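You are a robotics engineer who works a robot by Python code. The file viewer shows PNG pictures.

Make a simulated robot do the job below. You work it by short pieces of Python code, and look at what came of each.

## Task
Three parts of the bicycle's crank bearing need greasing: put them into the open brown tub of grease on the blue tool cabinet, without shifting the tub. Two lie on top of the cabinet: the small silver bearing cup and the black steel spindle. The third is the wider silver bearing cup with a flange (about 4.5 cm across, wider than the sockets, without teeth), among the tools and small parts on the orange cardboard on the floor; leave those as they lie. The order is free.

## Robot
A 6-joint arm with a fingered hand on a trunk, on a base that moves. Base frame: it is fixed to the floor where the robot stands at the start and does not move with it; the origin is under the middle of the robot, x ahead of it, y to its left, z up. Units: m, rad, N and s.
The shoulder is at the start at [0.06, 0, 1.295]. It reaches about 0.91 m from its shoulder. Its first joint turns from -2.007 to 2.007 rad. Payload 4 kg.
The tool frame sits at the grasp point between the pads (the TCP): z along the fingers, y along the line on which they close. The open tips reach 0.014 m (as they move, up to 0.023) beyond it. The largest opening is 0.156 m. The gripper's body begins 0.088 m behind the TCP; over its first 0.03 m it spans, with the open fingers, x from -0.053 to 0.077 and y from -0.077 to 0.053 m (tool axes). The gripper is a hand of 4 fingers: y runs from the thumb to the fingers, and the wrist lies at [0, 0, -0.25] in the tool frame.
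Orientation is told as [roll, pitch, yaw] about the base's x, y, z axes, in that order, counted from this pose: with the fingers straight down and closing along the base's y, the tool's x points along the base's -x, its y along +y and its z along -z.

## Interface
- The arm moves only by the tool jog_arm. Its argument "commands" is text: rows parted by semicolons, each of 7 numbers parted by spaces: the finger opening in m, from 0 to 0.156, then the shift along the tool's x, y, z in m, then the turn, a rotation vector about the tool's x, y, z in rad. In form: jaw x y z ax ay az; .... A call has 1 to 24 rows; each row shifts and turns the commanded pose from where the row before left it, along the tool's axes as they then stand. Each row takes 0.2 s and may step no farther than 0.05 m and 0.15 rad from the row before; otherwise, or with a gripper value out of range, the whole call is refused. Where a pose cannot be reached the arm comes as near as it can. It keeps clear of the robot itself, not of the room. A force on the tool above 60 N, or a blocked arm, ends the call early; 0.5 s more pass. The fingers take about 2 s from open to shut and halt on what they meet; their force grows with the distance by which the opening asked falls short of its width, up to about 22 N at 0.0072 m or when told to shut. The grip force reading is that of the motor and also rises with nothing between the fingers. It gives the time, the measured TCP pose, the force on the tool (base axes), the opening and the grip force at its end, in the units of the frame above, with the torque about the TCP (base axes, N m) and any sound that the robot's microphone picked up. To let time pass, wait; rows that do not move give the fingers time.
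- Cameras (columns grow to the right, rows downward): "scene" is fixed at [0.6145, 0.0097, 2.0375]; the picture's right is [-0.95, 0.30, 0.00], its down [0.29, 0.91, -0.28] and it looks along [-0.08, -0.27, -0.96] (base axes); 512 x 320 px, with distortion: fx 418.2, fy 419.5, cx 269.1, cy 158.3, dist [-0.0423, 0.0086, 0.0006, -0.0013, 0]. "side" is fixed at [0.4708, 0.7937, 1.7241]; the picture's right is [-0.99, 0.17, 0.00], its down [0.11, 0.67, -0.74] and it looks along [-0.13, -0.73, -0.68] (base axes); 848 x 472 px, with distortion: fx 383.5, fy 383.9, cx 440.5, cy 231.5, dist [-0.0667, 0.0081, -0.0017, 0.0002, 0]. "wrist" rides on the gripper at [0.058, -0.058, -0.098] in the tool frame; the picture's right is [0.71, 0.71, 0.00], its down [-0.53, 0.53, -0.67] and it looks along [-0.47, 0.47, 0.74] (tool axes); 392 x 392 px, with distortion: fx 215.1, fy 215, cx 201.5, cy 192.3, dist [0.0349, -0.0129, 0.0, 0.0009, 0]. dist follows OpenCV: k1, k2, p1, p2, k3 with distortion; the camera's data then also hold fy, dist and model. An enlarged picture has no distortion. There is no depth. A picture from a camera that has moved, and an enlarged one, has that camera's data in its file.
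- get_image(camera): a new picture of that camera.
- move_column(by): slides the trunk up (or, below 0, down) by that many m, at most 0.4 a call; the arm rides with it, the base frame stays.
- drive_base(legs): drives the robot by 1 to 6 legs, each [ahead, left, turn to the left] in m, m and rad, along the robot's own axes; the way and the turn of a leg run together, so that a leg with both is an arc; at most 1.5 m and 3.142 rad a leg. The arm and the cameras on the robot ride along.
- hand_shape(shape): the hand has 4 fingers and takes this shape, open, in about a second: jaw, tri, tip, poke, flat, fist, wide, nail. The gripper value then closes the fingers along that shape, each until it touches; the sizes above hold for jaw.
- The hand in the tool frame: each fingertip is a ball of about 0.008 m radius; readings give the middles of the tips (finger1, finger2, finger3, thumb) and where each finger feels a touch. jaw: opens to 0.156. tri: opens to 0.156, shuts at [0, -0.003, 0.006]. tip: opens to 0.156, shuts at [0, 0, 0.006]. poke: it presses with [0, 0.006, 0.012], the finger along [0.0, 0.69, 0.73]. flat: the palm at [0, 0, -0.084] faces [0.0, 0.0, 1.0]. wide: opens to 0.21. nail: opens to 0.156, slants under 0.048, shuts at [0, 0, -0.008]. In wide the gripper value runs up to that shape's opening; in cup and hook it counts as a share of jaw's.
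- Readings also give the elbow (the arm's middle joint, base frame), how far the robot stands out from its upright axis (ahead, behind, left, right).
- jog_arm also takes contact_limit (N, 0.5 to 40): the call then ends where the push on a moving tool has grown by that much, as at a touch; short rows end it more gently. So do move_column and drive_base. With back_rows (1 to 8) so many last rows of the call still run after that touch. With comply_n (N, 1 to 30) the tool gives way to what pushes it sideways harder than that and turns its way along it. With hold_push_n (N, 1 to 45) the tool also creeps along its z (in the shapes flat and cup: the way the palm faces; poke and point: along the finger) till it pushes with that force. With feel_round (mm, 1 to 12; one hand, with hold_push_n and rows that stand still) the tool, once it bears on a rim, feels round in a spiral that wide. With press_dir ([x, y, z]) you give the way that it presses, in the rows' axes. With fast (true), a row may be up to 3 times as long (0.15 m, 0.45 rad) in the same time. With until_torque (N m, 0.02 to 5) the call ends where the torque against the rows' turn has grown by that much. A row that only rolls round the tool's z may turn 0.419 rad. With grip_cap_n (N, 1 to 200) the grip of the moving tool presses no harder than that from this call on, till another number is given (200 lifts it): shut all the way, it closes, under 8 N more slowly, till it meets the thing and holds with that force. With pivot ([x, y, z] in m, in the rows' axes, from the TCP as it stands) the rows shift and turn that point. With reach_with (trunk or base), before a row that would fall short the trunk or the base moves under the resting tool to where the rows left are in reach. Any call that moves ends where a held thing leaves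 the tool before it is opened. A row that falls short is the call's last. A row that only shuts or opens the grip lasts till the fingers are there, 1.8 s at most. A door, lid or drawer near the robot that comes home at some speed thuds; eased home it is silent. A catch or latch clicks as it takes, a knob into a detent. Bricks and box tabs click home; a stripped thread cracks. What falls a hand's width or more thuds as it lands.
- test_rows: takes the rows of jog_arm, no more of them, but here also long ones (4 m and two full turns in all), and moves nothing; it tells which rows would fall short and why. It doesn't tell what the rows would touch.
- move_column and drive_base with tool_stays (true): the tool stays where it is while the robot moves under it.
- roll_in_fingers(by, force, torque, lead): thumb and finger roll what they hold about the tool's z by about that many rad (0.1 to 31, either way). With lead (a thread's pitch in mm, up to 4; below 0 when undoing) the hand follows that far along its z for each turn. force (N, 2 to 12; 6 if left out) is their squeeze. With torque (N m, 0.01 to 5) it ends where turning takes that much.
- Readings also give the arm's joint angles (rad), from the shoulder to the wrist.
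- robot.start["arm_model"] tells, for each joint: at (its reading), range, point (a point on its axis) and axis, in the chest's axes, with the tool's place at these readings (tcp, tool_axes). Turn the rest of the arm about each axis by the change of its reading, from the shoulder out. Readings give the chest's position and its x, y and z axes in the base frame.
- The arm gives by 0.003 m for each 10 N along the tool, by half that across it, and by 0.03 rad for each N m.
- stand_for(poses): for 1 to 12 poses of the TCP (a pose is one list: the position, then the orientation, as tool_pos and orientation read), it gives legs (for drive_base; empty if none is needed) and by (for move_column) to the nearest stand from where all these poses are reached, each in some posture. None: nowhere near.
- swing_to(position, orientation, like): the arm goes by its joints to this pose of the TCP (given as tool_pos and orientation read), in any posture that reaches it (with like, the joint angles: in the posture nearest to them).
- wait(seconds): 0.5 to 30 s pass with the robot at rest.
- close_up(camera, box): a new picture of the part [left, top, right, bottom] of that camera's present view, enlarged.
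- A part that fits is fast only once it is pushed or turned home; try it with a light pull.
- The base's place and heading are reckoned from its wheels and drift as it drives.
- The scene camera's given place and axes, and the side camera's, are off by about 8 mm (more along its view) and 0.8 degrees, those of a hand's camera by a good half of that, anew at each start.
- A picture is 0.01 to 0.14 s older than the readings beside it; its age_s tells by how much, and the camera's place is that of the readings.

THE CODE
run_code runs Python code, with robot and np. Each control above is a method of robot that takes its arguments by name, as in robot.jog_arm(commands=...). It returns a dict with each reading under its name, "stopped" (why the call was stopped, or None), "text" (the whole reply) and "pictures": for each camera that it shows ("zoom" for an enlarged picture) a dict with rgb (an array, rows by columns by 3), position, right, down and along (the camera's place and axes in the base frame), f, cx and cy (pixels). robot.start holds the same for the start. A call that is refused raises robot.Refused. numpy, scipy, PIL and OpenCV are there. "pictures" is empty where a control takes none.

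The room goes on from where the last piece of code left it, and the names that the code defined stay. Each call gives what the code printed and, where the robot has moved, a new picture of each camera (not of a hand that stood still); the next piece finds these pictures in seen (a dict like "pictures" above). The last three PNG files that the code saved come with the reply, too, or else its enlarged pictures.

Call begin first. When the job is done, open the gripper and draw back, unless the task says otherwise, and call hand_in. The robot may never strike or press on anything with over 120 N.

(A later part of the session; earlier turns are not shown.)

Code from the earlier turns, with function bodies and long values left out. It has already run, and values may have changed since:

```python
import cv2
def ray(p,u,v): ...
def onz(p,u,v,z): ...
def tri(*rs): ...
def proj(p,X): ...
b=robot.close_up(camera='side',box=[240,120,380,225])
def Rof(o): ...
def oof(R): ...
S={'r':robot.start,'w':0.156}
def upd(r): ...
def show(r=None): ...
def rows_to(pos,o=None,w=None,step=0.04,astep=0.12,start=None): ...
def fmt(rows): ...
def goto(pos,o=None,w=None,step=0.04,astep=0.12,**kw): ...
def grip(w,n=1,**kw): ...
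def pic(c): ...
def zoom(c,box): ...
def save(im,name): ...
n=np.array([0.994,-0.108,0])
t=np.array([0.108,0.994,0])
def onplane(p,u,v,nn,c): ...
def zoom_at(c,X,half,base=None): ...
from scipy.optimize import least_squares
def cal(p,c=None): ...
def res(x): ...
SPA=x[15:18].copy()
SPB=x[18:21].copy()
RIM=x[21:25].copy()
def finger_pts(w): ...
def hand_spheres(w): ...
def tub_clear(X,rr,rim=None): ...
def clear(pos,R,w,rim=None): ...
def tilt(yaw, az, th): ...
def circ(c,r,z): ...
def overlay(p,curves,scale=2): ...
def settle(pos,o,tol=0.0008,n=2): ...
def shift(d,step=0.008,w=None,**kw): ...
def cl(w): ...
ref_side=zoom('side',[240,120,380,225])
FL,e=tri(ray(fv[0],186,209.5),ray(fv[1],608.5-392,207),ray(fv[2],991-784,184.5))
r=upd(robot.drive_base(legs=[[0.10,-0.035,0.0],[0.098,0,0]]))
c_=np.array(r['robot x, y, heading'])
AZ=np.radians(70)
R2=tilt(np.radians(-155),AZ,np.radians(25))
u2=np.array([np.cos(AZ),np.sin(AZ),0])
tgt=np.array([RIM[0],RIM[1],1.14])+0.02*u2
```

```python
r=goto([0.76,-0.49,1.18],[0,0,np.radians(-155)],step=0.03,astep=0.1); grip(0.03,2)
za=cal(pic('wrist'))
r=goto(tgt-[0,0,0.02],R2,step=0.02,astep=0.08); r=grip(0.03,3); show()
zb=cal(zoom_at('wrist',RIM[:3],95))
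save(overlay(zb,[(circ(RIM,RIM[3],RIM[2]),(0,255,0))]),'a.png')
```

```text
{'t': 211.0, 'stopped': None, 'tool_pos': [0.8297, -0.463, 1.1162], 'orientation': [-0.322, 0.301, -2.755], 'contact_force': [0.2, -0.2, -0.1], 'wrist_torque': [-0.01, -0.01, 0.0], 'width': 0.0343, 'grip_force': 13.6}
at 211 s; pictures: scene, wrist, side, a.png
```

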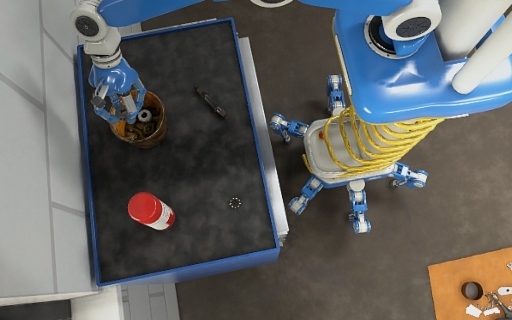

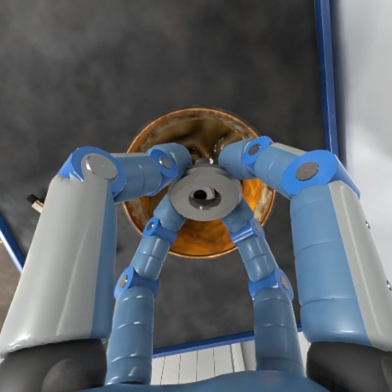

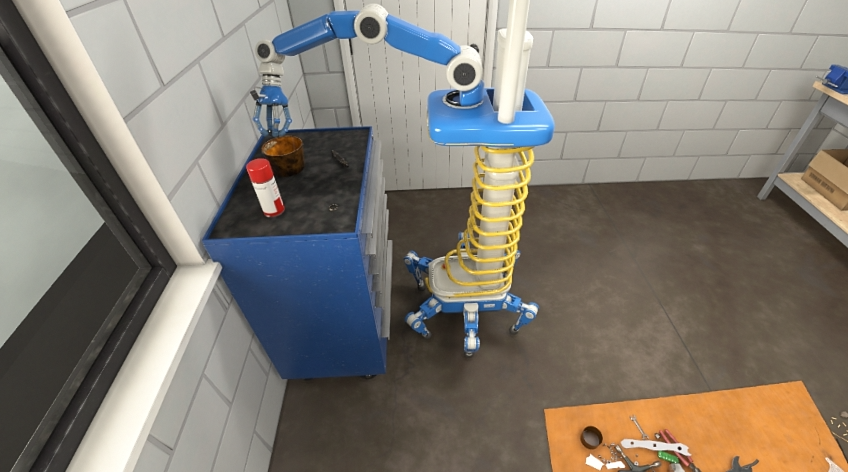

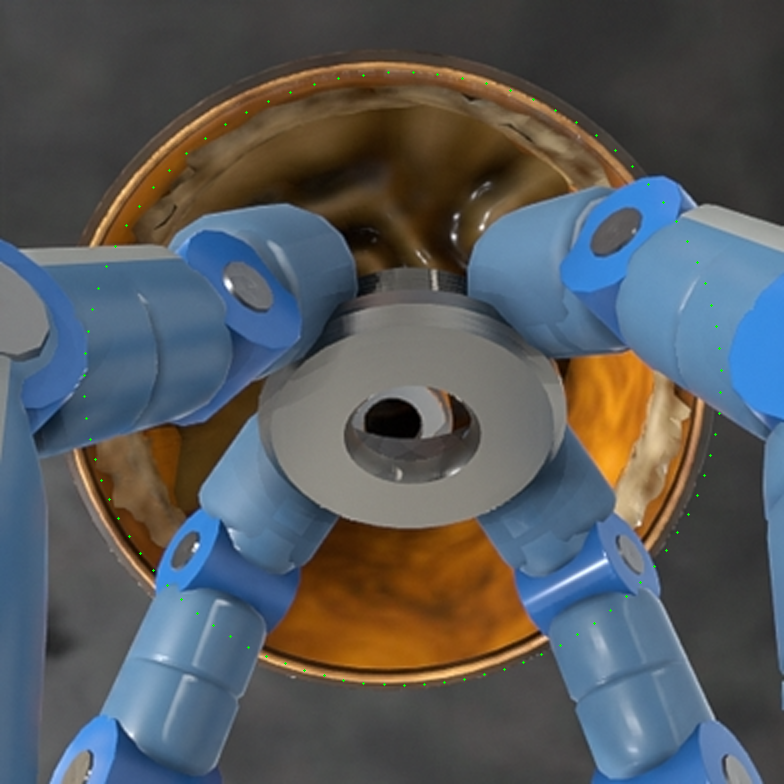

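```python
def fit_rim(z,pts,sc_=2,free=False):
    def res(x):
        return [np.hypot(*(onz(z,(u+.5)/sc_-.5,(v+.5)/sc_-.5,x[2] if free else RIM[2])[:2]-x[:2]))-RIM[3] for u,v in pts]
    f=least_squares(res,RIM[:3] if free else RIM[:2],x_scale=0.001); return f.x,np.std(f.fun)
pts=[(390,66),(250,94),(150,161),(97,236),(520,93),(620,163),(78,460),(110,530),(150,582),(280,659),(390,677),(520,648),(665,525),(700,430)]
print(fit_rim(zb,pts),fit_rim(zb,pts,free=True))
RIM0=RIM.copy(); RIM[:2]=fit_rim(zb,pts)[0]
for off in (0.018,0.019,0.02,0.021,0.022):
    print(off,[(z,float(round(clear(np.array([RIM[0],RIM[1],z])+off*u2,R2,0.051)*1000,1))) for z in (1.05,1.04,1.035,1.03,1.025,1.02,1.015)])
e=np.array([RIM[0],RIM[1],1.06])+0.020*u2-S['r']['tool_pos']
r=shift(e,0.008,contact_limit=2); r=grip(0.03,3); show(); print(cl(0.035),cl(0.051))
zb=cal(pic('wrist'))
save(overlay(zb,[(circ(RIM,RIM[3],RIM[2]),(0,255,0))],3),'a.png')
save(zoom_at('side',[0.82,-0.48,1.06],40),'b.png')
```

```text
(array([ 0.818 , -0.4795]), np.float64(0.0004278164498704017)) (array([ 0.818 , -0.4795,  1.0523]), np.float64(0.00042773132631801605))
0.018 [(1.05, 9.4), (1.04, 5.2), (1.035, 3.9), (1.03, 3.5), (1.025, 2.6), (1.02, 1.9), (1.015, 1.1)]
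0.019 [(1.05, 8.6), (1.04, 5.8), (1.035, 4.6), (1.03, 3.5), (1.025, 3.1), (1.02, 2.6), (1.015, 1.8)]
0.02 [(1.05, 7.7), (1.04, 5.1), (1.035, 3.8), (1.03, 2.7), (1.025, 2.3), (1.02, 1.8), (1.015, 1.3)]
0.021 [(1.05, 6.8), (1.04, 4.3), (1.035, 3.0), (1.03, 1.9), (1.025, 1.4), (1.02, 1.0), (1.015, 0.5)]
0.022 [(1.05, 6.0), (1.04, 3.5), (1.035, 2.2), (1.03, 1.1), (1.025, 0.6), (1.02, 0.1), (1.015, -0.3)]
{'t': 215.0, 'stopped': None, 'tool_pos': [0.8246, -0.4612, 1.0613], 'orientation': [-0.322, 0.301, -2.755], 'contact_force': [0.0, 0.9, -1.1], 'wrist_torque': [0.01, 0.0, 0.02], 'width': 0.035, 'grip_force': 13.3}
17.7 12.8
at 215 s; pictures: scene, wrist, side, a.png, b.png
```

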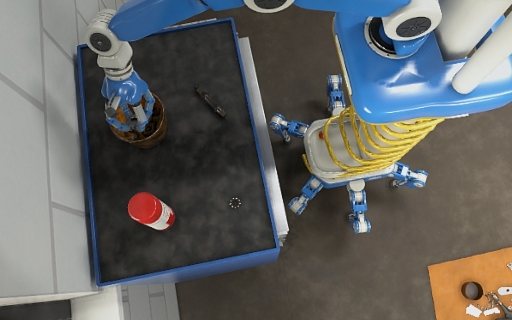

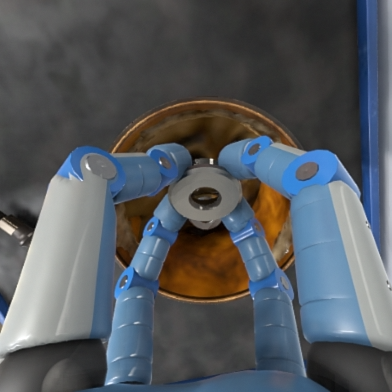

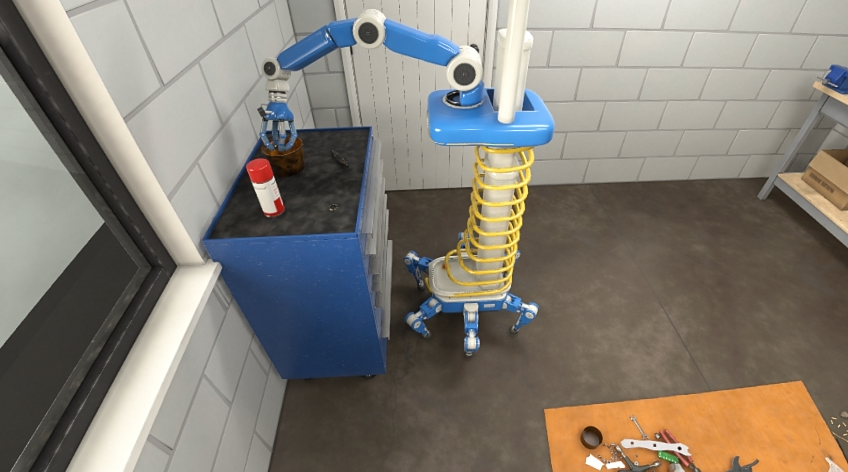

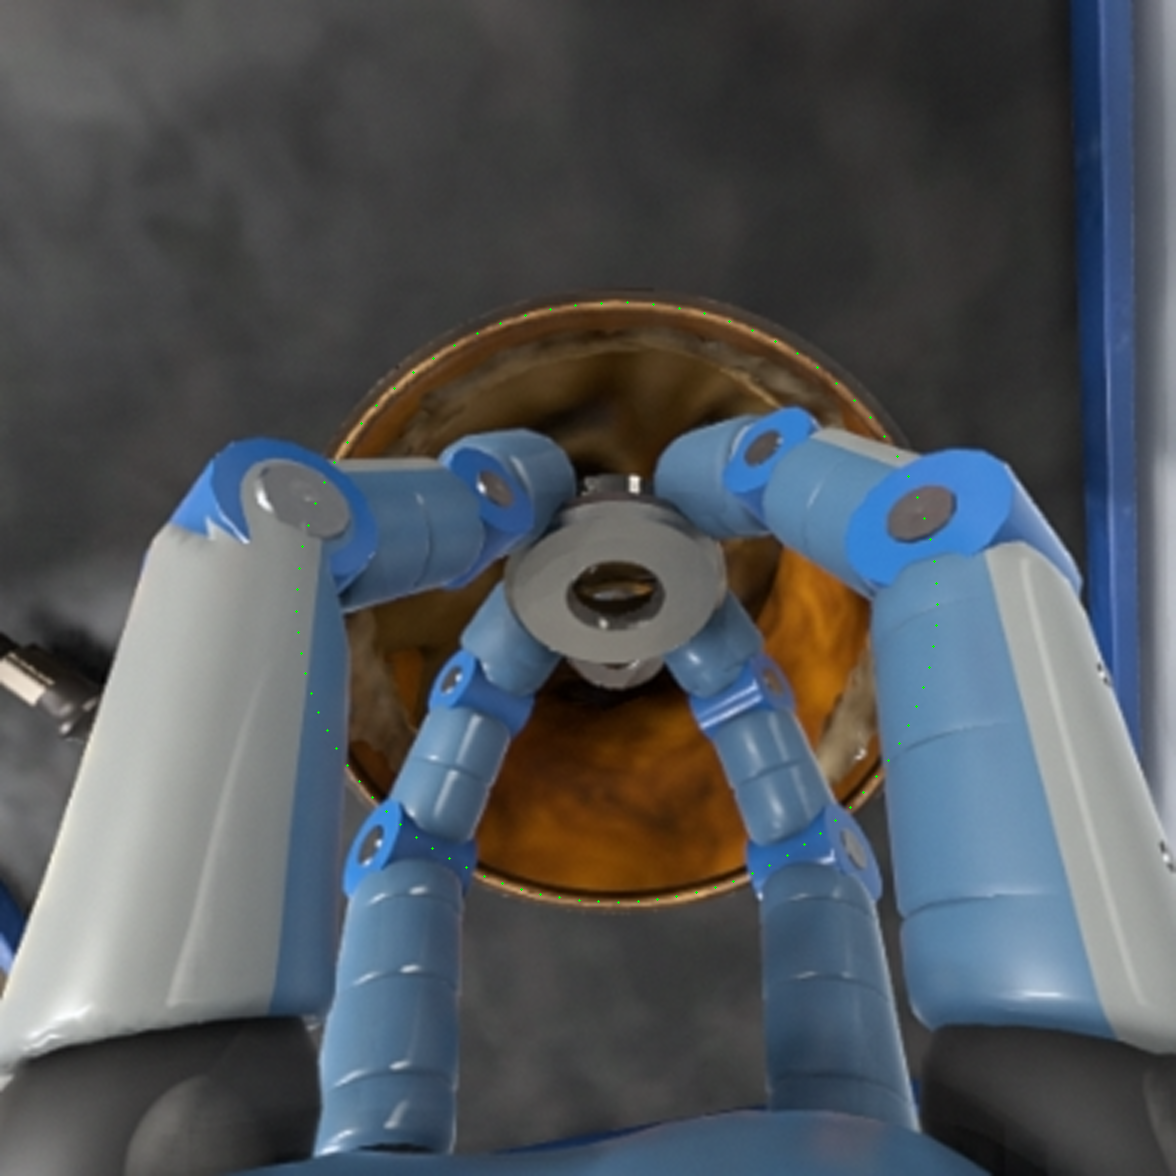

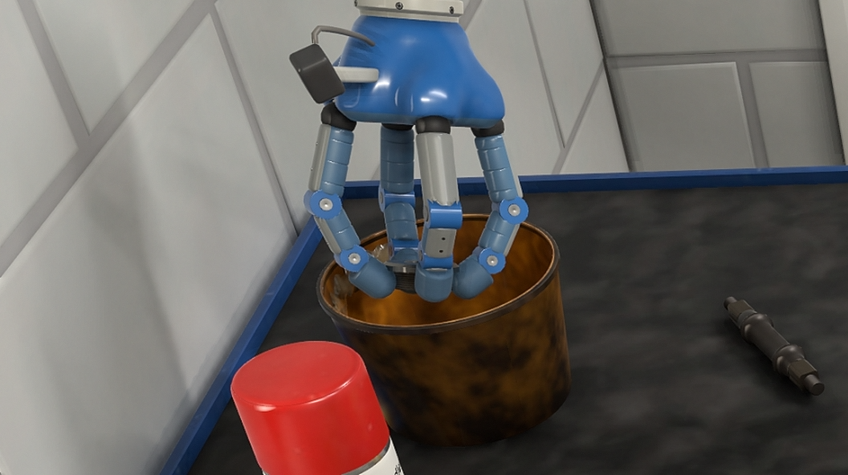

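```python
e=np.array([RIM[0],RIM[1],1.04])+0.019*u2-S['r']['tool_pos']; e[:2]*=0.7
r=shift(e,0.005,contact_limit=2); r=grip(0.03,2); show(); print(cl(0.035),cl(0.051))
e=np.array([RIM[0],RIM[1],1.023])+0.019*u2-S['r']['tool_pos']; e[:2]*=0.7
r=shift(e,0.004,contact_limit=2); r=grip(0.03,3); show(); print(r['mean force'],cl(0.035),cl(0.051))
save(zoom_at('side',[0.82,-0.48,1.06],40),'b.png')
if cl(0.051)>1.8 and not r['stopped']:
    r=grip(0.051,5); print(r['text'])
```

```text
{'t': 216.9, 'stopped': None, 'tool_pos': [0.823, -0.4619, 1.0392], 'orientation': [-0.322, 0.301, -2.755], 'contact_force': [-0.3, -0.7, -1.2], 'wrist_torque': [0.01, 0.02, -0.02], 'width': 0.035, 'grip_force': 13.2}
7.1 4.2
{'t': 219.0, 'stopped': None, 'tool_pos': [0.8242, -0.461, 1.0236], 'orientation': [-0.322, 0.301, -2.755], 'contact_force': [-0.3, -0.3, -1.2], 'wrist_torque': [0.0, 0.0, 0.02], 'width': 0.035, 'grip_force': 12.9}
[0.39, -0.02, -0.33] 5.5 2.3
t: 221.0
tool_pos: [0.8243, -0.4609, 1.0237]
orientation: [-0.322, 0.301, -2.755]
contact_force: [-0.3, 0.8, 0.9]
mean force: [0.28, 0.21, -0.06]
wrist_torque: [-0.02, 0.03, -0.01]
width: 0.0513
grip_force: 0.0
shape: jaw
fingertips: [[0.0328, 0.0003, 0.0065], [0.0, 0.0336, 0.0056], [-0.034, 0.0001, 0.0058], [0.0, -0.0329, 0.0054]]
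touch: [-, [0.0011, 0.0691, -0.0432], [-0.0686, -0.0011, -0.043], -]
joint angles: [0.082, 1.138, 0.0, 0.944, 0.504, 1.049, 0.682]
elbow: [0.4717, -0.4998, 1.3889]
joints allow a turn about the tool's z of: [2.269, -3.665]
trunk travel left (down, up): [-0.848, 0.142]
robot x, y, heading: [0.1202, -0.4355, -0.117]
stands out: [0.764, 0.325, 0.373, 0.373]
chest position: [0.1219, -0.4325, 1.2937]
chest axes: [[0.9931, -0.1169, 0.0], [0.1169, 0.9931, -0.0001], [0.0, 0.0001, 1.0]]
at 221 s; pictures: scene, wrist, side, b.png
```

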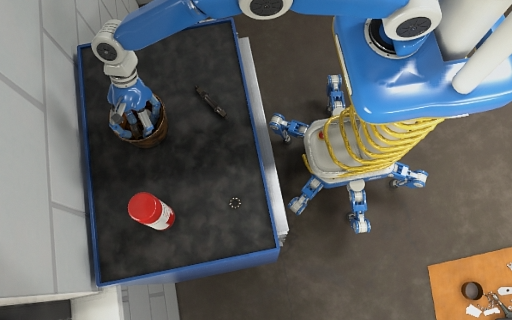

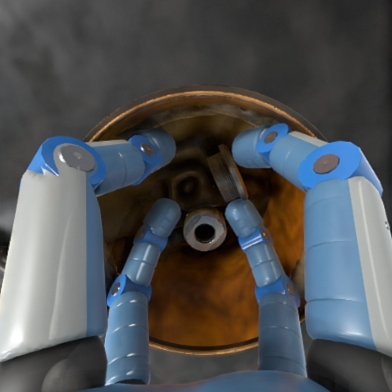

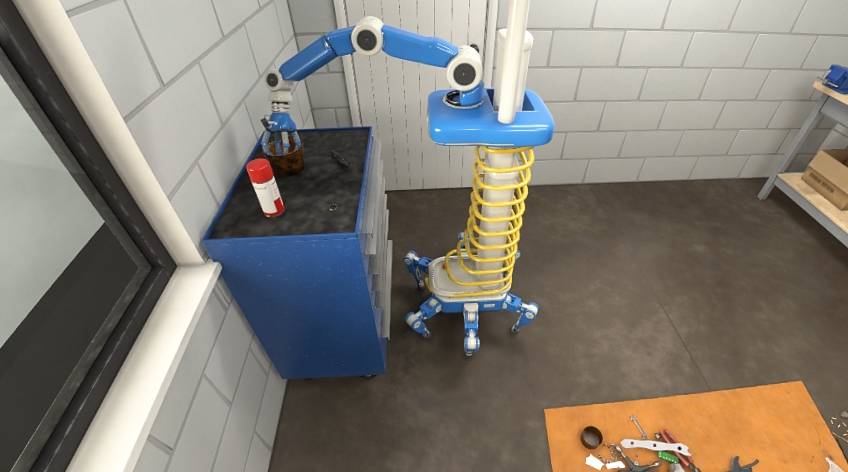

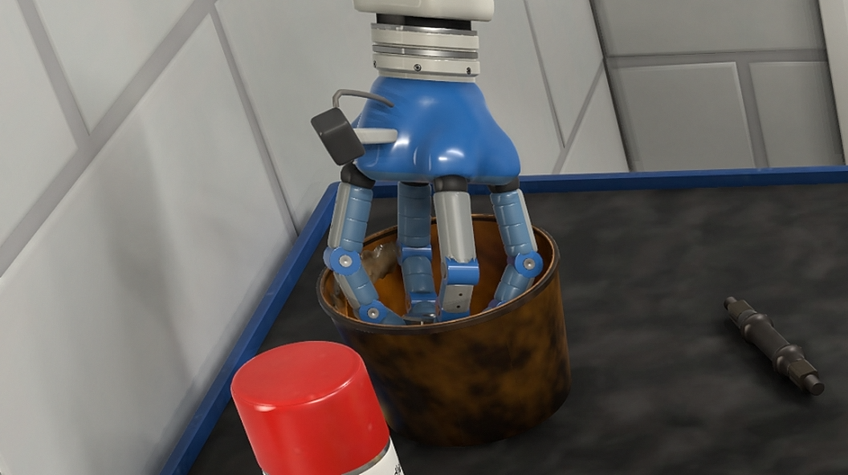

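```python
r=grip(0.044,2); print(r.get('touch'),r['width'],r['grip_force'])
r=shift(0.0015*u2+[0,0,0.006],0.003,contact_limit=2.5); print(r.get('touch'),r['stopped'],r['tool_pos'])
r=shift([0,0,0.03],0.005,contact_limit=2.5); print(r.get('touch'),r['stopped'],r['tool_pos'])
r=shift([0,0,0.065],0.012); r=grip(0.12,3); show()
zb=cal(zoom_at('wrist',[RIM[0],RIM[1],1.02],90)); save(overlay(zb,[(circ(RIM,RIM[3],RIM[2]),(0,255,0))]),'a.png')
now=zoom('side',[240,120,380,225])
save(np.vstack([ref_side['rgb'][40:290,170:450],now['rgb'][40:290,170:450]]),'b.png')
```

```text
None 0.0449 0.0
None None [0.8245, -0.4606, 1.0304]
None None [0.8236, -0.4591, 1.0591]
{'t': 228.5, 'stopped': None, 'tool_pos': [0.8226, -0.4617, 1.1239], 'orientation': [-0.32, 0.304, -2.756], 'contact_force': [-0.6, -0.8, 0.5], 'wrist_torque': [-0.01, 0.02, -0.02], 'width': 0.1196, 'grip_force': 0.0}
at 229 s; pictures: scene, wrist, side, a.png, b.png
```

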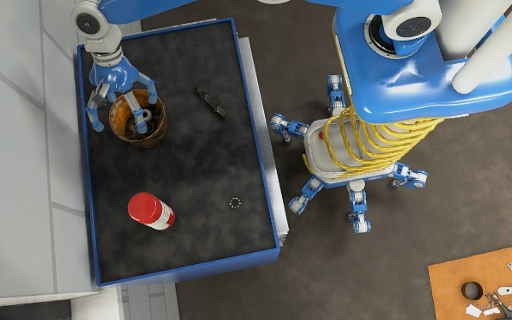

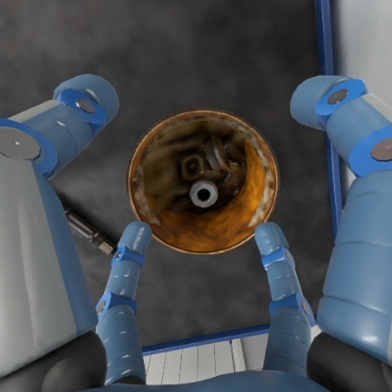

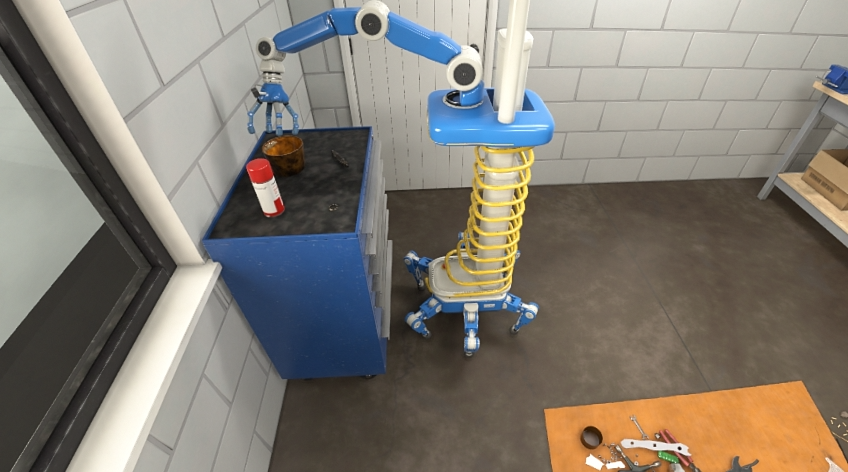

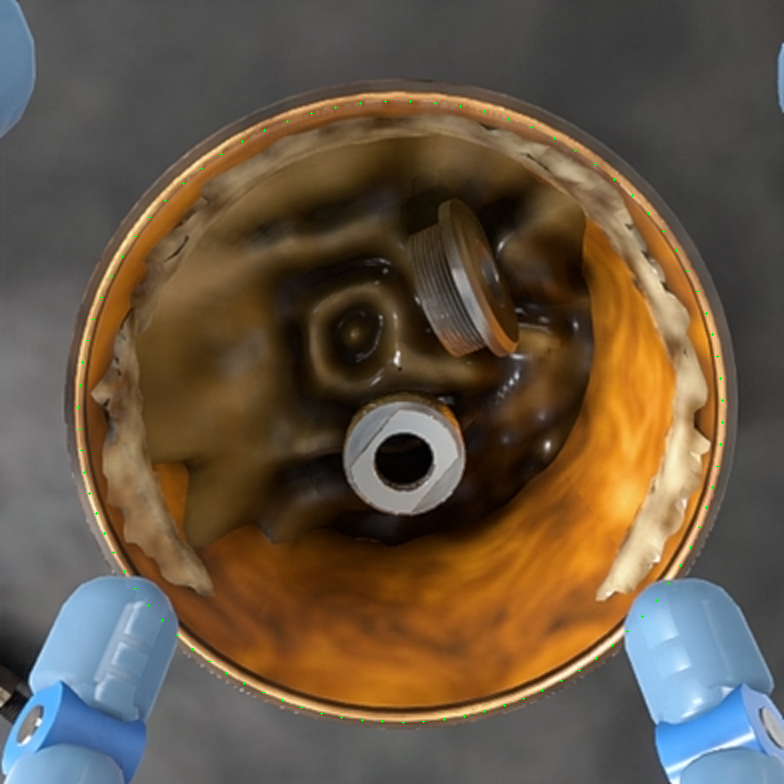

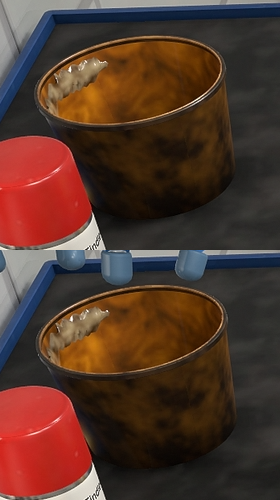

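```python
def shift_px(a_,b_,box):
    x0,y0,x1,y1=box
    A_=cv2.cvtColor(a_[y0:y1,x0:x1],cv2.COLOR_RGB2GRAY).astype(np.float32); B_=cv2.cvtColor(b_[y0:y1,x0:x1],cv2.COLOR_RGB2GRAY).astype(np.float32)
    W=np.eye(2,3,dtype=np.float32); cc,W=cv2.findTransformECC(A_,B_,W,cv2.MOTION_TRANSLATION); return W[:,2],cc
print('tub shift px (0.6 mm each)',shift_px(b['pictures']['zoom']['rgb'],now['rgb'],(200,72,410,172)))
zb1=zb
r=goto([0.77,-0.48,1.17],[0,0,-1.6],w=0.156,step=0.03); grip(0.156,2)
zb2=cal(zoom_at('wrist',[RIM[0],RIM[1],1.02],85)); save(overlay(zb2,[(circ(RIM,RIM[3],RIM[2]),(0,255,0))]),'b.png')
SM=(SPA+SPB)/2+np.r_[RIM[:2]-RIM0[:2],0]
spv=[]
for yaw in (-1.9,-0.33):
    r=goto([SM[0],SM[1],1.08],[0,0,yaw],step=0.03); grip(0.156,2)
    spv.append(cal(zoom_at('wrist',SM,85)))
save(np.hstack([cv2.resize(v['rgb'],None,fx=2,fy=2,interpolation=cv2.INTER_CUBIC) for v in spv]),'a.png')
```

```text
tub shift px (0.6 mm each) (array([ 1.5138, -0.7148], dtype=float32), 0.9705520871447202)
at 239 s; pictures: scene, wrist, side, b.png, a.png
```

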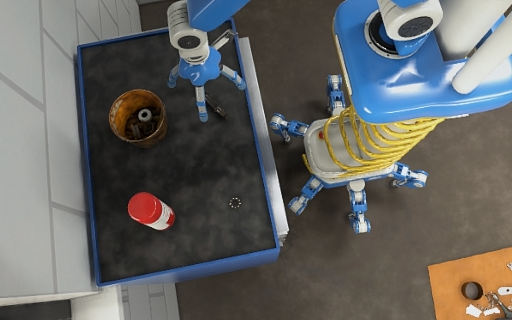

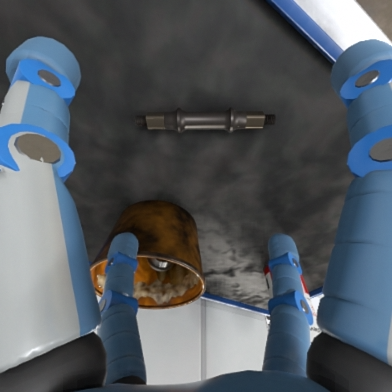

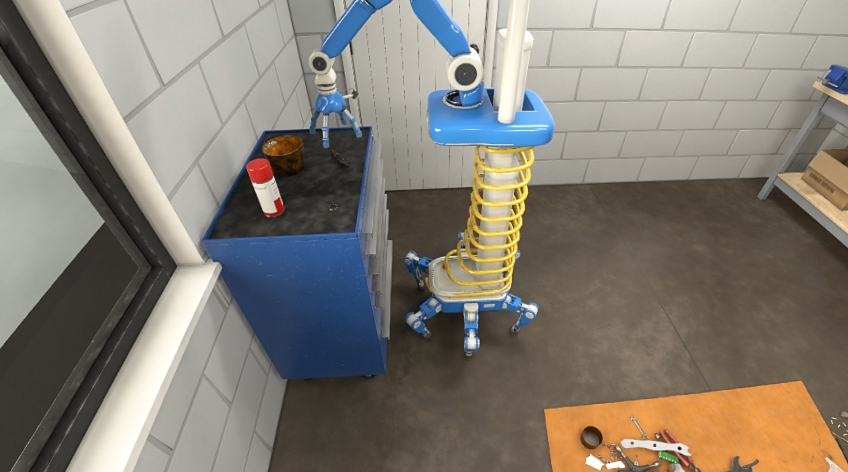

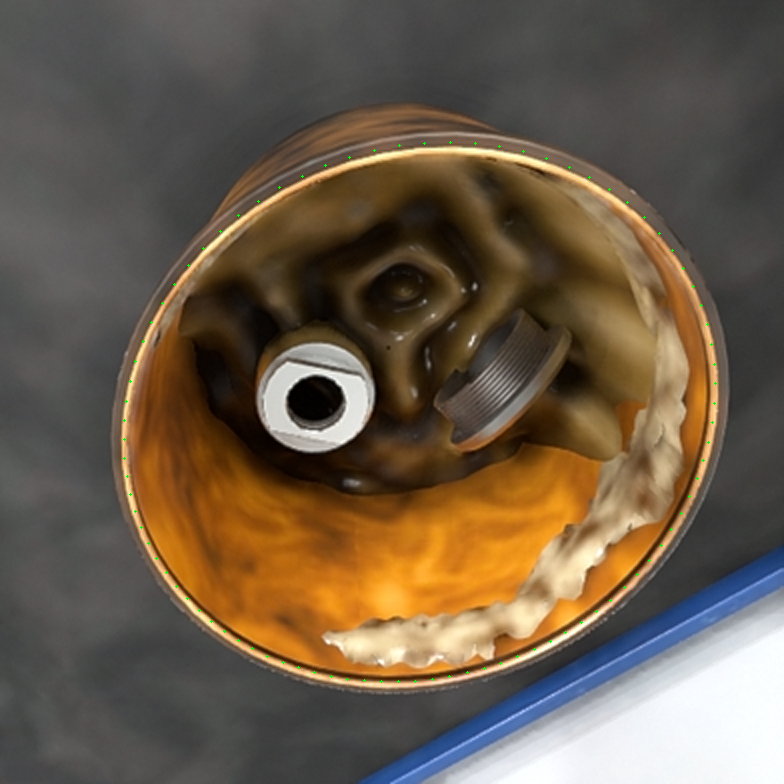

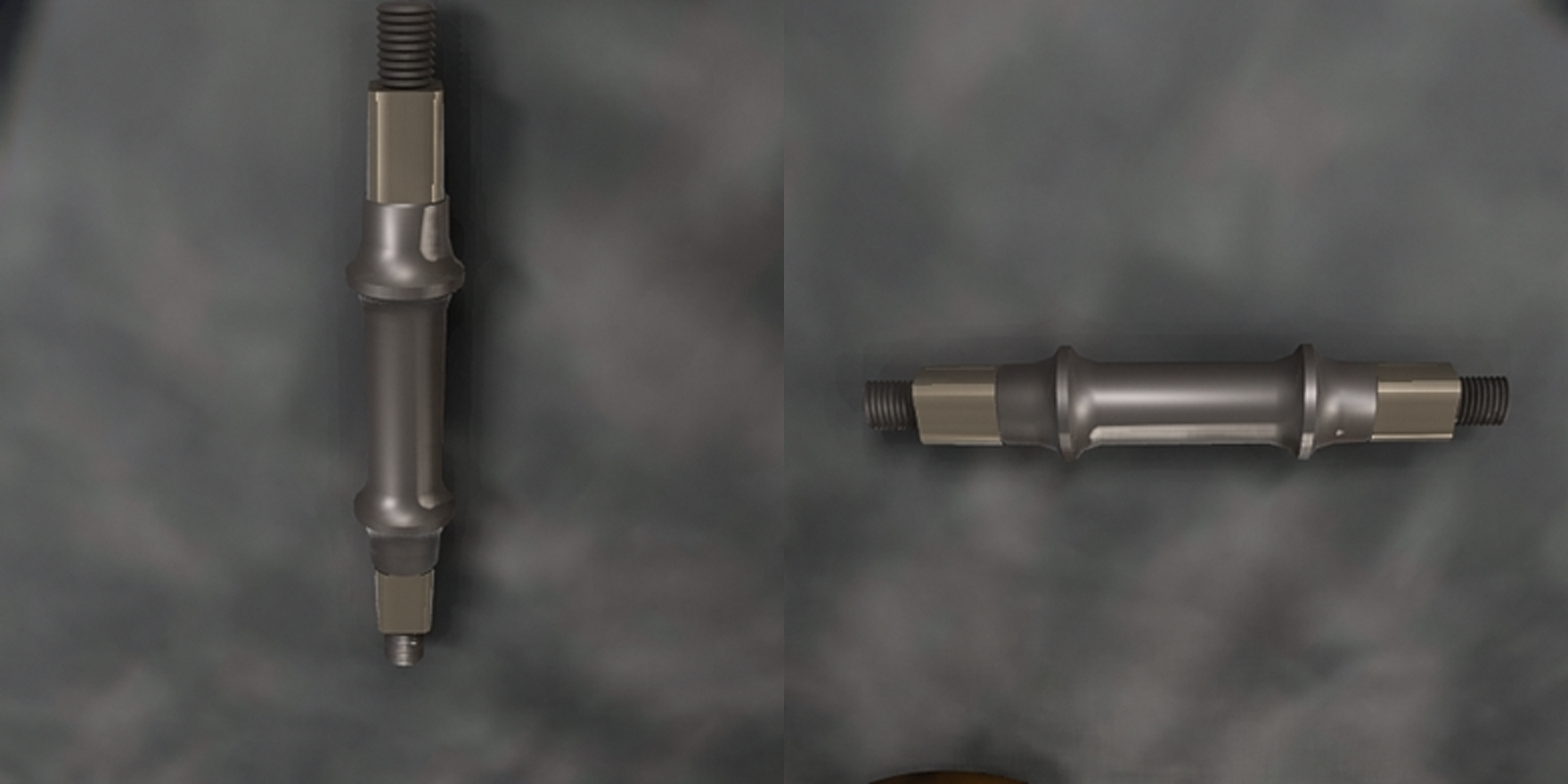

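```python
h=lambda u,v:((u+.5)/2-.5,(v+.5)/2-.5)
pts=[(420,151),(300,181),(200,257),(135,370),(127,470),(190,603),(300,670),(400,683),(520,656),(640,574),(712,430),(700,310),(640,220),(540,168)]
f_=fit_rim(zb2,pts); print(f_,RIM); RIM[:2]=(f_[0]+np.array([0.8173,-0.4805]))/2
EB=onz(spv[1],*h(866-784,405),0.9705); EA=onz(spv[1],*h(1508-784,400),0.9705)
CB=tri(ray(spv[1],*h(1066-784,403)),ray(spv[0],*h(405,511))); CA=tri(ray(spv[1],*h(1306-784,402)),ray(spv[0],*h(406,276)))
print(EA,EB,np.linalg.norm(EA-EB),CA,CB)
print('shaft d',np.linalg.norm(onz(spv[0],*h(365,390),0.9705)-onz(spv[0],*h(445,390),0.9705)),'collar d',np.linalg.norm(onz(spv[0],*h(346,276),0.9705)-onz(spv[0],*h(466,276),0.9705)))
sc_c=tri(ray(zb1,*h(404,461)),ray(zb2,*h(316,402)))[0]; print('small',sc_c-RIM[:3])
f1=tri(ray(zb1,*h(452,202)),ray(zb2,*h(566,330)))[0]; f2=tri(ray(zb1,*h(506,353)),ray(zb2,*h(458,447)))[0]
print('flange ends',f1-RIM[:3],f2-RIM[:3])
ax=(EA-EB)/np.linalg.norm(EA-EB); print(np.degrees(np.arctan2(ax[1],ax[0])))
```

```text
(array([ 0.819 , -0.4802]), np.float64(0.00034281007592069034)) [ 0.818  -0.4795  1.0523  0.0689]
[ 0.5992 -0.4336  0.9705] [ 0.6593 -0.5531  0.9705] 0.1338234459914052 (array([ 0.6187, -0.4712,  0.9705]), [0.0005170078632764014, 0.0005170078632763268]) (array([ 0.6411, -0.516 ,  0.9702]), [0.0005071650276954104, 0.0005071650276954014])
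shaft d 0.016593212011715583 collar d 0.023091773263526665
small [-0.0065 -0.022  -0.059 ]
flange ends [ 0.0291  0.0404 -0.0601] [ 0.0296 -0.0002 -0.0492]
116.71825437243905
at 239 s; pictures: none, as the robot has not moved
```

```python
Rt=Rof([-0.322,0.301,-2.755])
for tp in ([0.0011,0.0691,-0.0432],[-0.0686,-0.0011,-0.043]):
    X=Rt@tp+[0.8243,-0.4609,1.0237]; print('wall touch r,z',np.hypot(*(X[:2]-RIM[:2])),X[2])
AZ=np.radians(135); u3=np.array([np.cos(AZ),np.sin(AZ),0])
def sp_pose(al,rl,zl):
    R=tilt(0.0,AZ+np.pi,al)
    a_=R@np.array([1,1,0])/np.sqrt(2)
    low=np.array([RIM[0],RIM[1],zl])+rl*u3
    return low-0.092*a_-R@np.array([0,0,0.005]),R,a_
for al in (32,35,38,42):
    P,R,a_=sp_pose(np.radians(al),0.052,0.981)
    print(al,P,a_,'clear',round(clear(P,R,0.03)*1000,1),round(clear(P,R,0.05)*1000,1))
yawp=np.arctan2(ax[1],ax[0])-np.radians(135); o=[0,0,yawp]; print(yawp,Rof(o)@np.array([1,1,0])/np.sqrt(2),ax)
G=CB[0].copy()
goto([G[0],G[1],1.02],o,w=0.056,step=0.02); grip(0.056,2); show()
e=np.array([G[0],G[1],0.992])-S['r']['tool_pos']; e[:2]*=0.7
shift(e); grip(0.056,2); show()
e=np.array([G[0],G[1],0.9765])-S['r']['tool_pos']; e[:2]*=0.7
shift(e,0.004,contact_limit=3); r=grip(0.056,3); print(r['text'])
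z=cal(zoom_at('wrist',G,130)); save(overlay(z,[(np.linspace(EA,EB,30),(0,255,0))]),'a.png')
```

```text
wall touch r,z 0.06408812484415737 1.0422788753339063
wall touch r,z 0.06477383596578729 1.0426503386240538
32 [ 0.8347 -0.4969  1.034 ] [-0.5997  0.5997 -0.5299] clear 7.5 3.8
35 [ 0.8327 -0.4948  1.0379] [-0.5792  0.5792 -0.5736] clear 5.1 2.2
38 [ 0.8305 -0.4927  1.0416] [-0.5572  0.5572 -0.6157] clear 2.6 -0.3
42 [ 0.8274 -0.4895  1.0463] [-0.5255  0.5255 -0.6691] clear -0.8 -3.6
-0.3190766542130157 [-0.4496  0.8932  0.    ] [-0.4496  0.8932  0.    ]
{'t': 241.1, 'stopped': None, 'tool_pos': [0.6412, -0.512, 1.019], 'orientation': [0.006, 0.004, -0.314], 'contact_force': [-0.3, 0.5, 1.0], 'wrist_torque': [0.02, -0.03, 0.02], 'width': 0.0545, 'grip_force': 0.0}
{'t': 242.9, 'stopped': None, 'tool_pos': [0.6411, -0.5165, 0.9932], 'orientation': [0.006, 0.004, -0.314], 'contact_force': [-0.1, 0.3, -0.9], 'wrist_torque': [0.01, -0.01, 0.02], 'width': 0.0551, 'grip_force': 0.1}
t: 244.9
tool_pos: [0.64, -0.5165, 0.9773]
orientation: [0.006, 0.004, -0.314]
contact_force: [-0.4, 0.9, -0.2]
mean force: [-0.28, 0.1, -0.28]
wrist_torque: [0.0, 0.01, 0.04]
width: 0.0551
grip_force: 0.1
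shape: jaw
fingertips: [[0.0355, -0.0001, 0.0068], [0.0007, 0.0361, 0.0065], [-0.0353, 0.0, 0.0056], [0.0009, -0.0377, 0.0074]]
joint angles: [0.052, 0.75, 0.0, 1.791, 0.007, 0.602, -1.429]
elbow: [0.4152, -0.4819, 1.4963]
joints allow a turn about the tool's z of: [4.363, -1.571]
trunk travel left (down, up): [-0.848, 0.142]
robot x, y, heading: [0.1202, -0.4355, -0.117]
stands out: [0.599, 0.325, 0.373, 0.373]
chest position: [0.1206, -0.4315, 1.2938]
chest axes: [[0.9931, -0.1169, 0.0001], [0.1169, 0.9931, 0.0], [-0.0001, 0.0, 1.0]]
at 245 s; pictures: scene, wrist, side, a.png
```

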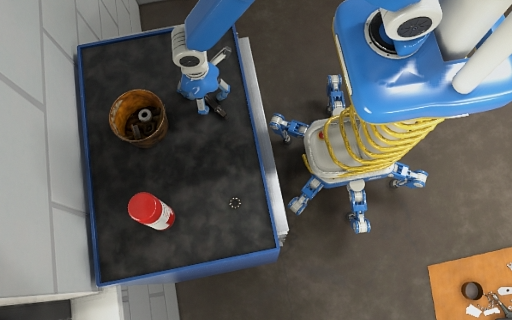

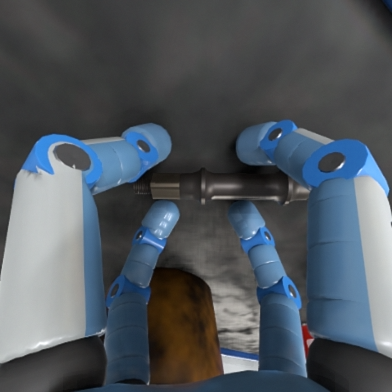

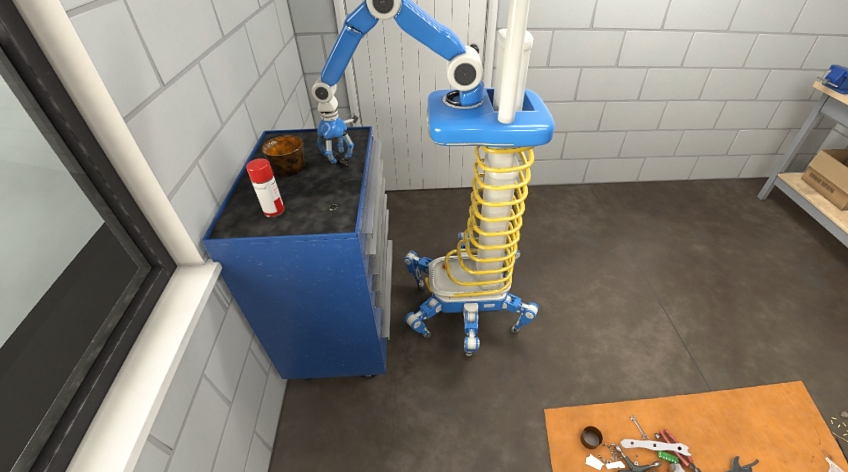

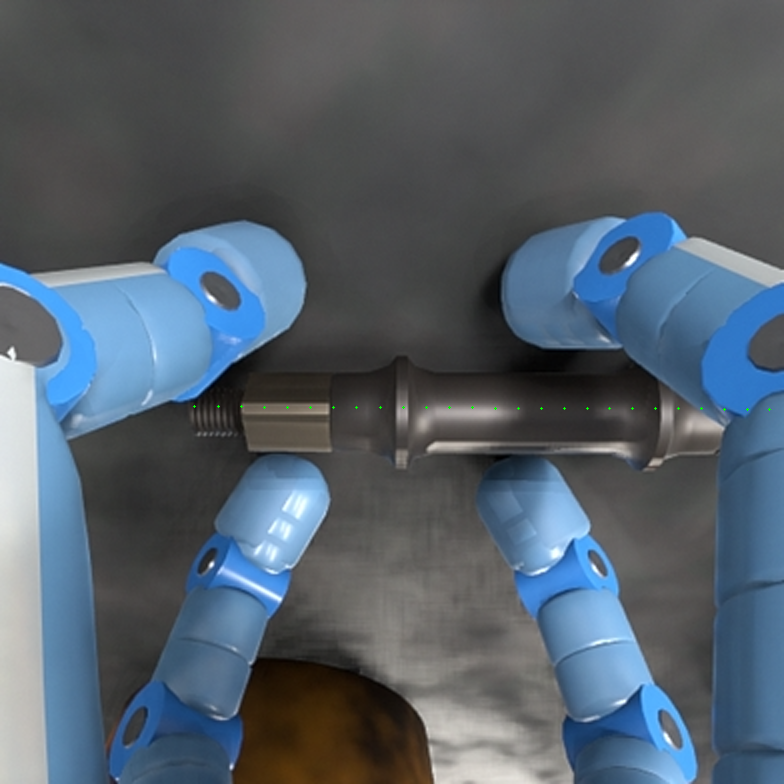

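```python
shift([0.0012,0.0006,-0.0012]); r=grip(0.042,2); show()
r=grip(0.02,4,grip_cap_n=16); print(r['text'])
r=shift([0,0,0.012],0.003); r=grip(0.02,2); show(); print(r['mean force'],r.get('touch'))
save(zoom_at('side',r['tool_pos'],30),'a.png')
save(zoom('wrist',[100,90,320,310]),'b.png')
```

```text
{'t': 246.5, 'stopped': None, 'tool_pos': [0.6415, -0.5156, 0.9758], 'orientation': [0.006, 0.004, -0.314], 'contact_force': [0.6, 0.8, 1.0], 'wrist_torque': [-0.01, -0.02, -0.01], 'width': 0.0415, 'grip_force': 0.1}
t: 248.4
tool_pos: [0.6407, -0.5145, 0.9756]
orientation: [0.006, 0.004, -0.314]
contact_force: [-1.3, -0.3, 0.1]
mean force: [-0.05, -0.01, 0.14]
wrist_torque: [0.0, -0.02, 0.02]
width: 0.0267
grip_force: 16.3
shape: jaw
fingertips: [[0.0141, -0.0029, 0.0032], [-0.0032, 0.0157, 0.0034], [-0.015, 0.0039, 0.0032], [0.0011, -0.0168, 0.0046]]
touch: [[0.0109, 0.0005, 0.0029], [-0.0008, 0.0106, 0.0032], [-0.0123, 0.0002, 0.0028], [-0.0043, -0.0128, 0.0042]]
joint angles: [0.047, 0.754, 0.0, 1.785, 0.007, 0.602, -1.426]
elbow: [0.4183, -0.4778, 1.4935]
joints allow a turn about the tool's z of: [4.363, -1.571]
trunk travel left (down, up): [-0.848, 0.142]
robot x, y, heading: [0.1202, -0.4355, -0.117]
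stands out: [0.589, 0.325, 0.373, 0.373]
chest position: [0.1207, -0.4316, 1.2938]
chest axes: [[0.9931, -0.1169, 0.0], [0.1169, 0.9931, 0.0], [0.0, 0.0, 1.0]]
{'t': 250.3, 'stopped': None, 'tool_pos': [0.6427, -0.5159, 0.9884], 'orientation': [0.004, 0.002, -0.314], 'contact_force': [-0.2, -0.1, -1.5], 'wrist_torque': [-0.06, -0.02, 0.0], 'width': 0.0271, 'grip_force': 16.0}
[0.02, -0.28, -2.07] [[0.0123, 0.0017, 0.0035], [0.0013, 0.0113, 0.0027], [-0.0121, -0.0001, 0.0033], [-0.0032, -0.0131, 0.0043]]
at 250 s; pictures: scene, wrist, side, a.png, b.png
```

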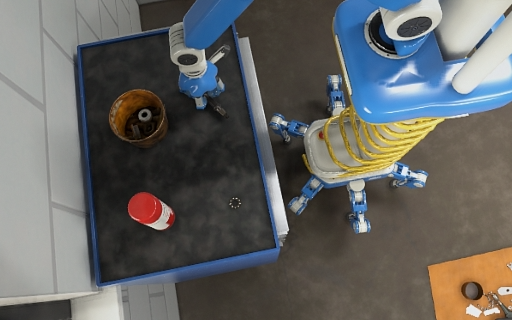

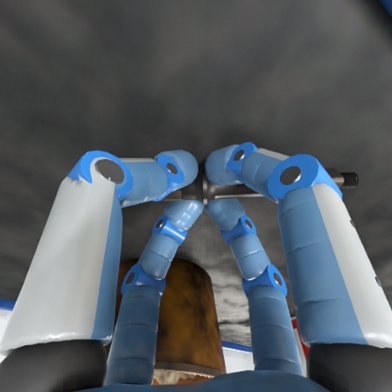

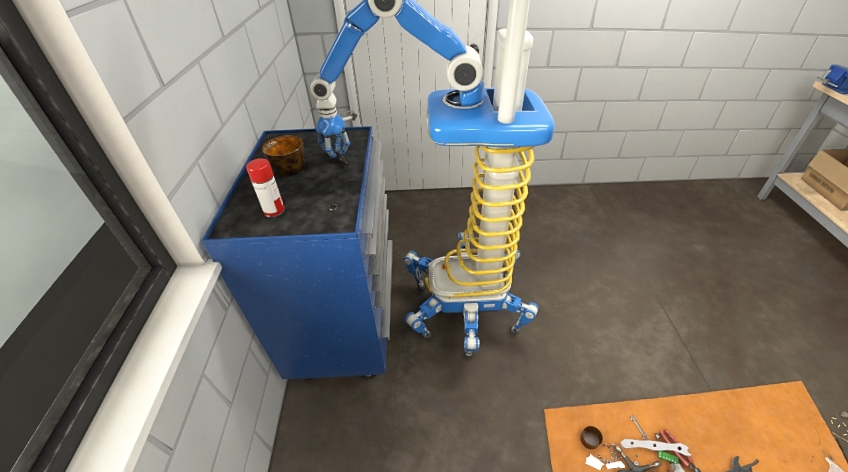

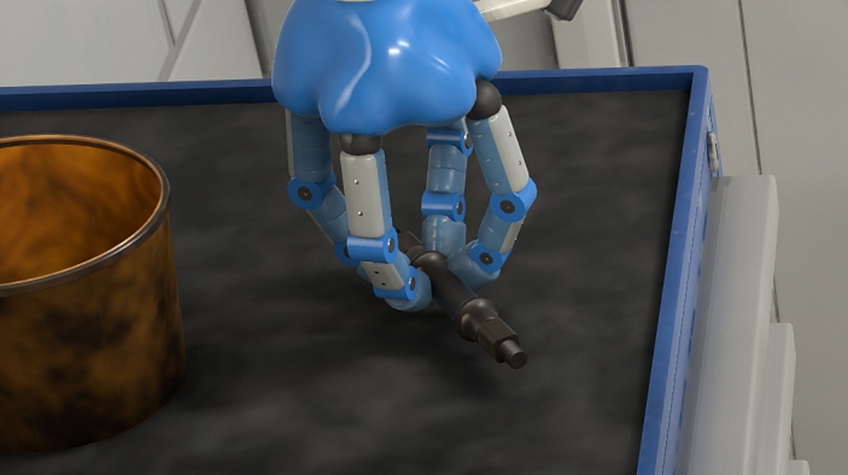

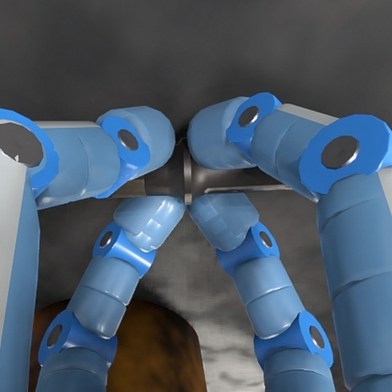

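```python
def end_img():
    return cal(zoom('wrist',[312,145,382,215]))
e0=end_img(); 
r=shift([0,0,0.02],0.005); r=upd(robot.wait(seconds=2)); print(r['contact_force'],r['wrist_torque'],r['width'],r.get('touch'))
e1=end_img()
save(np.hstack([e0['rgb'],e1['rgb']]),'a.png')
sz=zoom_at('side',r['tool_pos'],30); save(sz,'b.png')
```

```text
[0.4, -0.2, -2.4] [-0.04, -0.05, 0.03] 0.027 [[0.0116, 0.0008, 0.0044], [0.0017, 0.0121, 0.0026], [-0.0122, 0.0004, 0.0027], [-0.0034, -0.0127, 0.0042]]
at 254 s; pictures: scene, wrist, side, a.png, b.png
```

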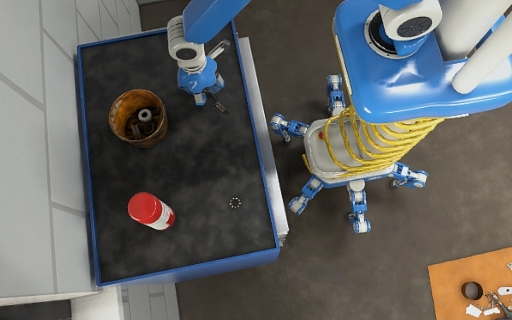

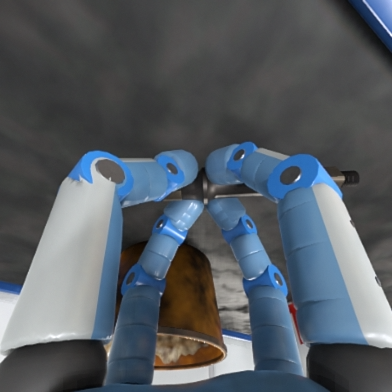

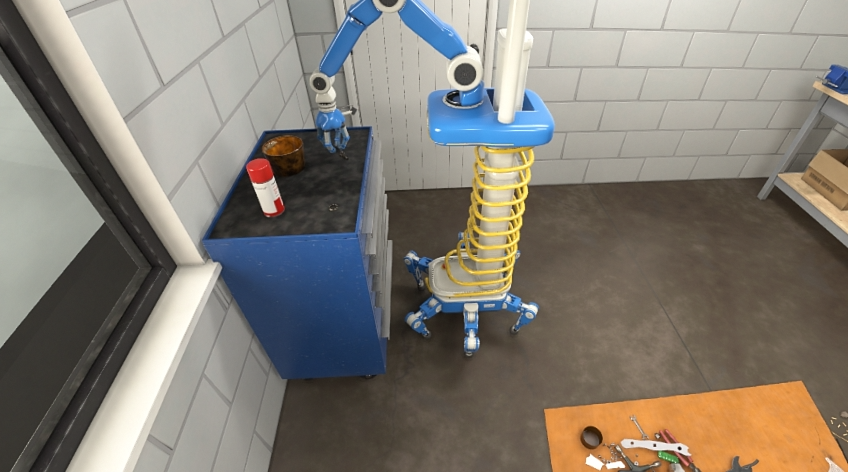

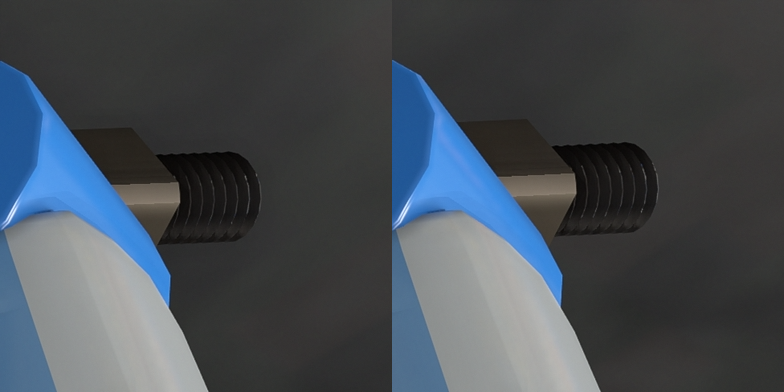

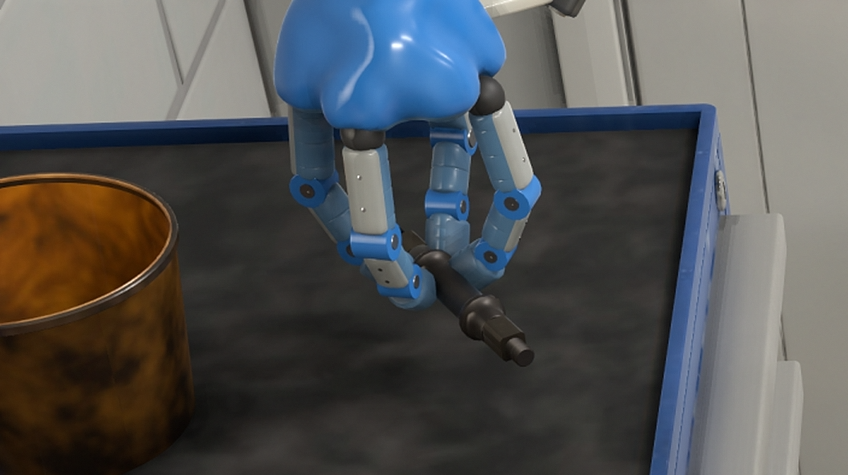

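```python
def end_tool(z,u,v,L=0.092,c=np.array([0,0,0.0035])):
    r=S['r']; R=Rof(r['orientation']); o_,d=ray(z,u,v); o_=R.T@(o_-np.array(r['tool_pos']))-c; d=R.T@d
    b_=o_@d; disc=b_*b_-(o_@o_-L*L)
    return [o_+c+(-b_+s*np.sqrt(max(disc,0)))*d for s in(-1,1)],disc
print(end_tool(e1,253,188))
# intersect with the diagonal plane x=y instead
def end_plane(z,u,v):
    r=S['r']; R=Rof(r['orientation']); o_,d=ray(z,u,v); o_=R.T@(o_-np.array(r['tool_pos'])); d=R.T@d
    m=np.array([1,-1,0]); return o_-d*(o_@m)/(d@m)
E=end_plane(e1,253,188); print(E,np.linalg.norm(E-[0,0,0.0035]))
p=np.array(S['r']['tool_pos'])
r=goto([p[0],p[1],1.17],None,step=0.02)
P,R3,a_=sp_pose(np.radians(30),0.050,0.981)
hov=P+[0,0,0.11]
print(robot.test_rows(commands=fmt(rows_to(hov,R3,step=0.1,astep=0.3)+rows_to(P,R3,step=0.1,start=(hov,R3))))['text'])
r=goto([hov[0]-0.02,hov[1],1.18],R3,step=0.015,astep=0.05); r=goto(hov,R3,step=0.01); r=grip(0.02,3); print(r['text'])
e2=end_img(); save(e2,'a.png')
sz=zoom_at('side',[0.82,-0.48,1.09],45); save(sz,'b.png')
```

```text
([array([ 0.0616, -0.0209, -0.0616]), array([0.0674, 0.0624, 0.0083])], np.float64(0.002966737272329583))
[0.0678 0.0678 0.0127] 0.09627234418152737
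every row is in reach
fingertips at the last pose, as now bent (base frame): [[0.825, -0.506, 1.022], [0.842, -0.487, 1.023], [0.853, -0.499, 1.032], [0.838, -0.519, 1.033]]
t: 261.7
tool_pos: [0.8367, -0.4972, 1.1418]
orientation: [-0.387, -0.363, 0.075]
contact_force: [0.7, 0.1, -2.5]
mean force: [0.15, -0.04, -2.09]
wrist_torque: [-0.02, 0.03, -0.03]
width: 0.0273
grip_force: 15.7
shape: jaw
fingertips: [[0.0148, -0.002, 0.0035], [-0.0022, 0.0161, 0.0036], [-0.0156, 0.003, 0.0038], [0.0002, -0.0169, 0.0043]]
touch: [[0.0123, 0.0011, 0.0038], [0.0013, 0.0117, 0.003], [-0.012, -0.0004, 0.0031], [-0.0024, -0.0133, 0.0043]]
joint angles: [-0.169, 0.768, 0.0, 1.293, -0.55, 0.787, -1.183]
elbow: [0.4211, -0.4257, 1.4904]
joints allow a turn about the tool's z of: [4.189, -1.745]
trunk travel left (down, up): [-0.848, 0.142]
robot x, y, heading: [0.1202, -0.4355, -0.117]
stands out: [0.763, 0.325, 0.373, 0.373]
chest position: [0.121, -0.4316, 1.2938]
chest axes: [[0.9931, -0.1169, -0.0002], [0.1169, 0.9931, 0.0], [0.0002, 0.0, 1.0]]
at 262 s; pictures: scene, wrist, side, a.png, b.png
```

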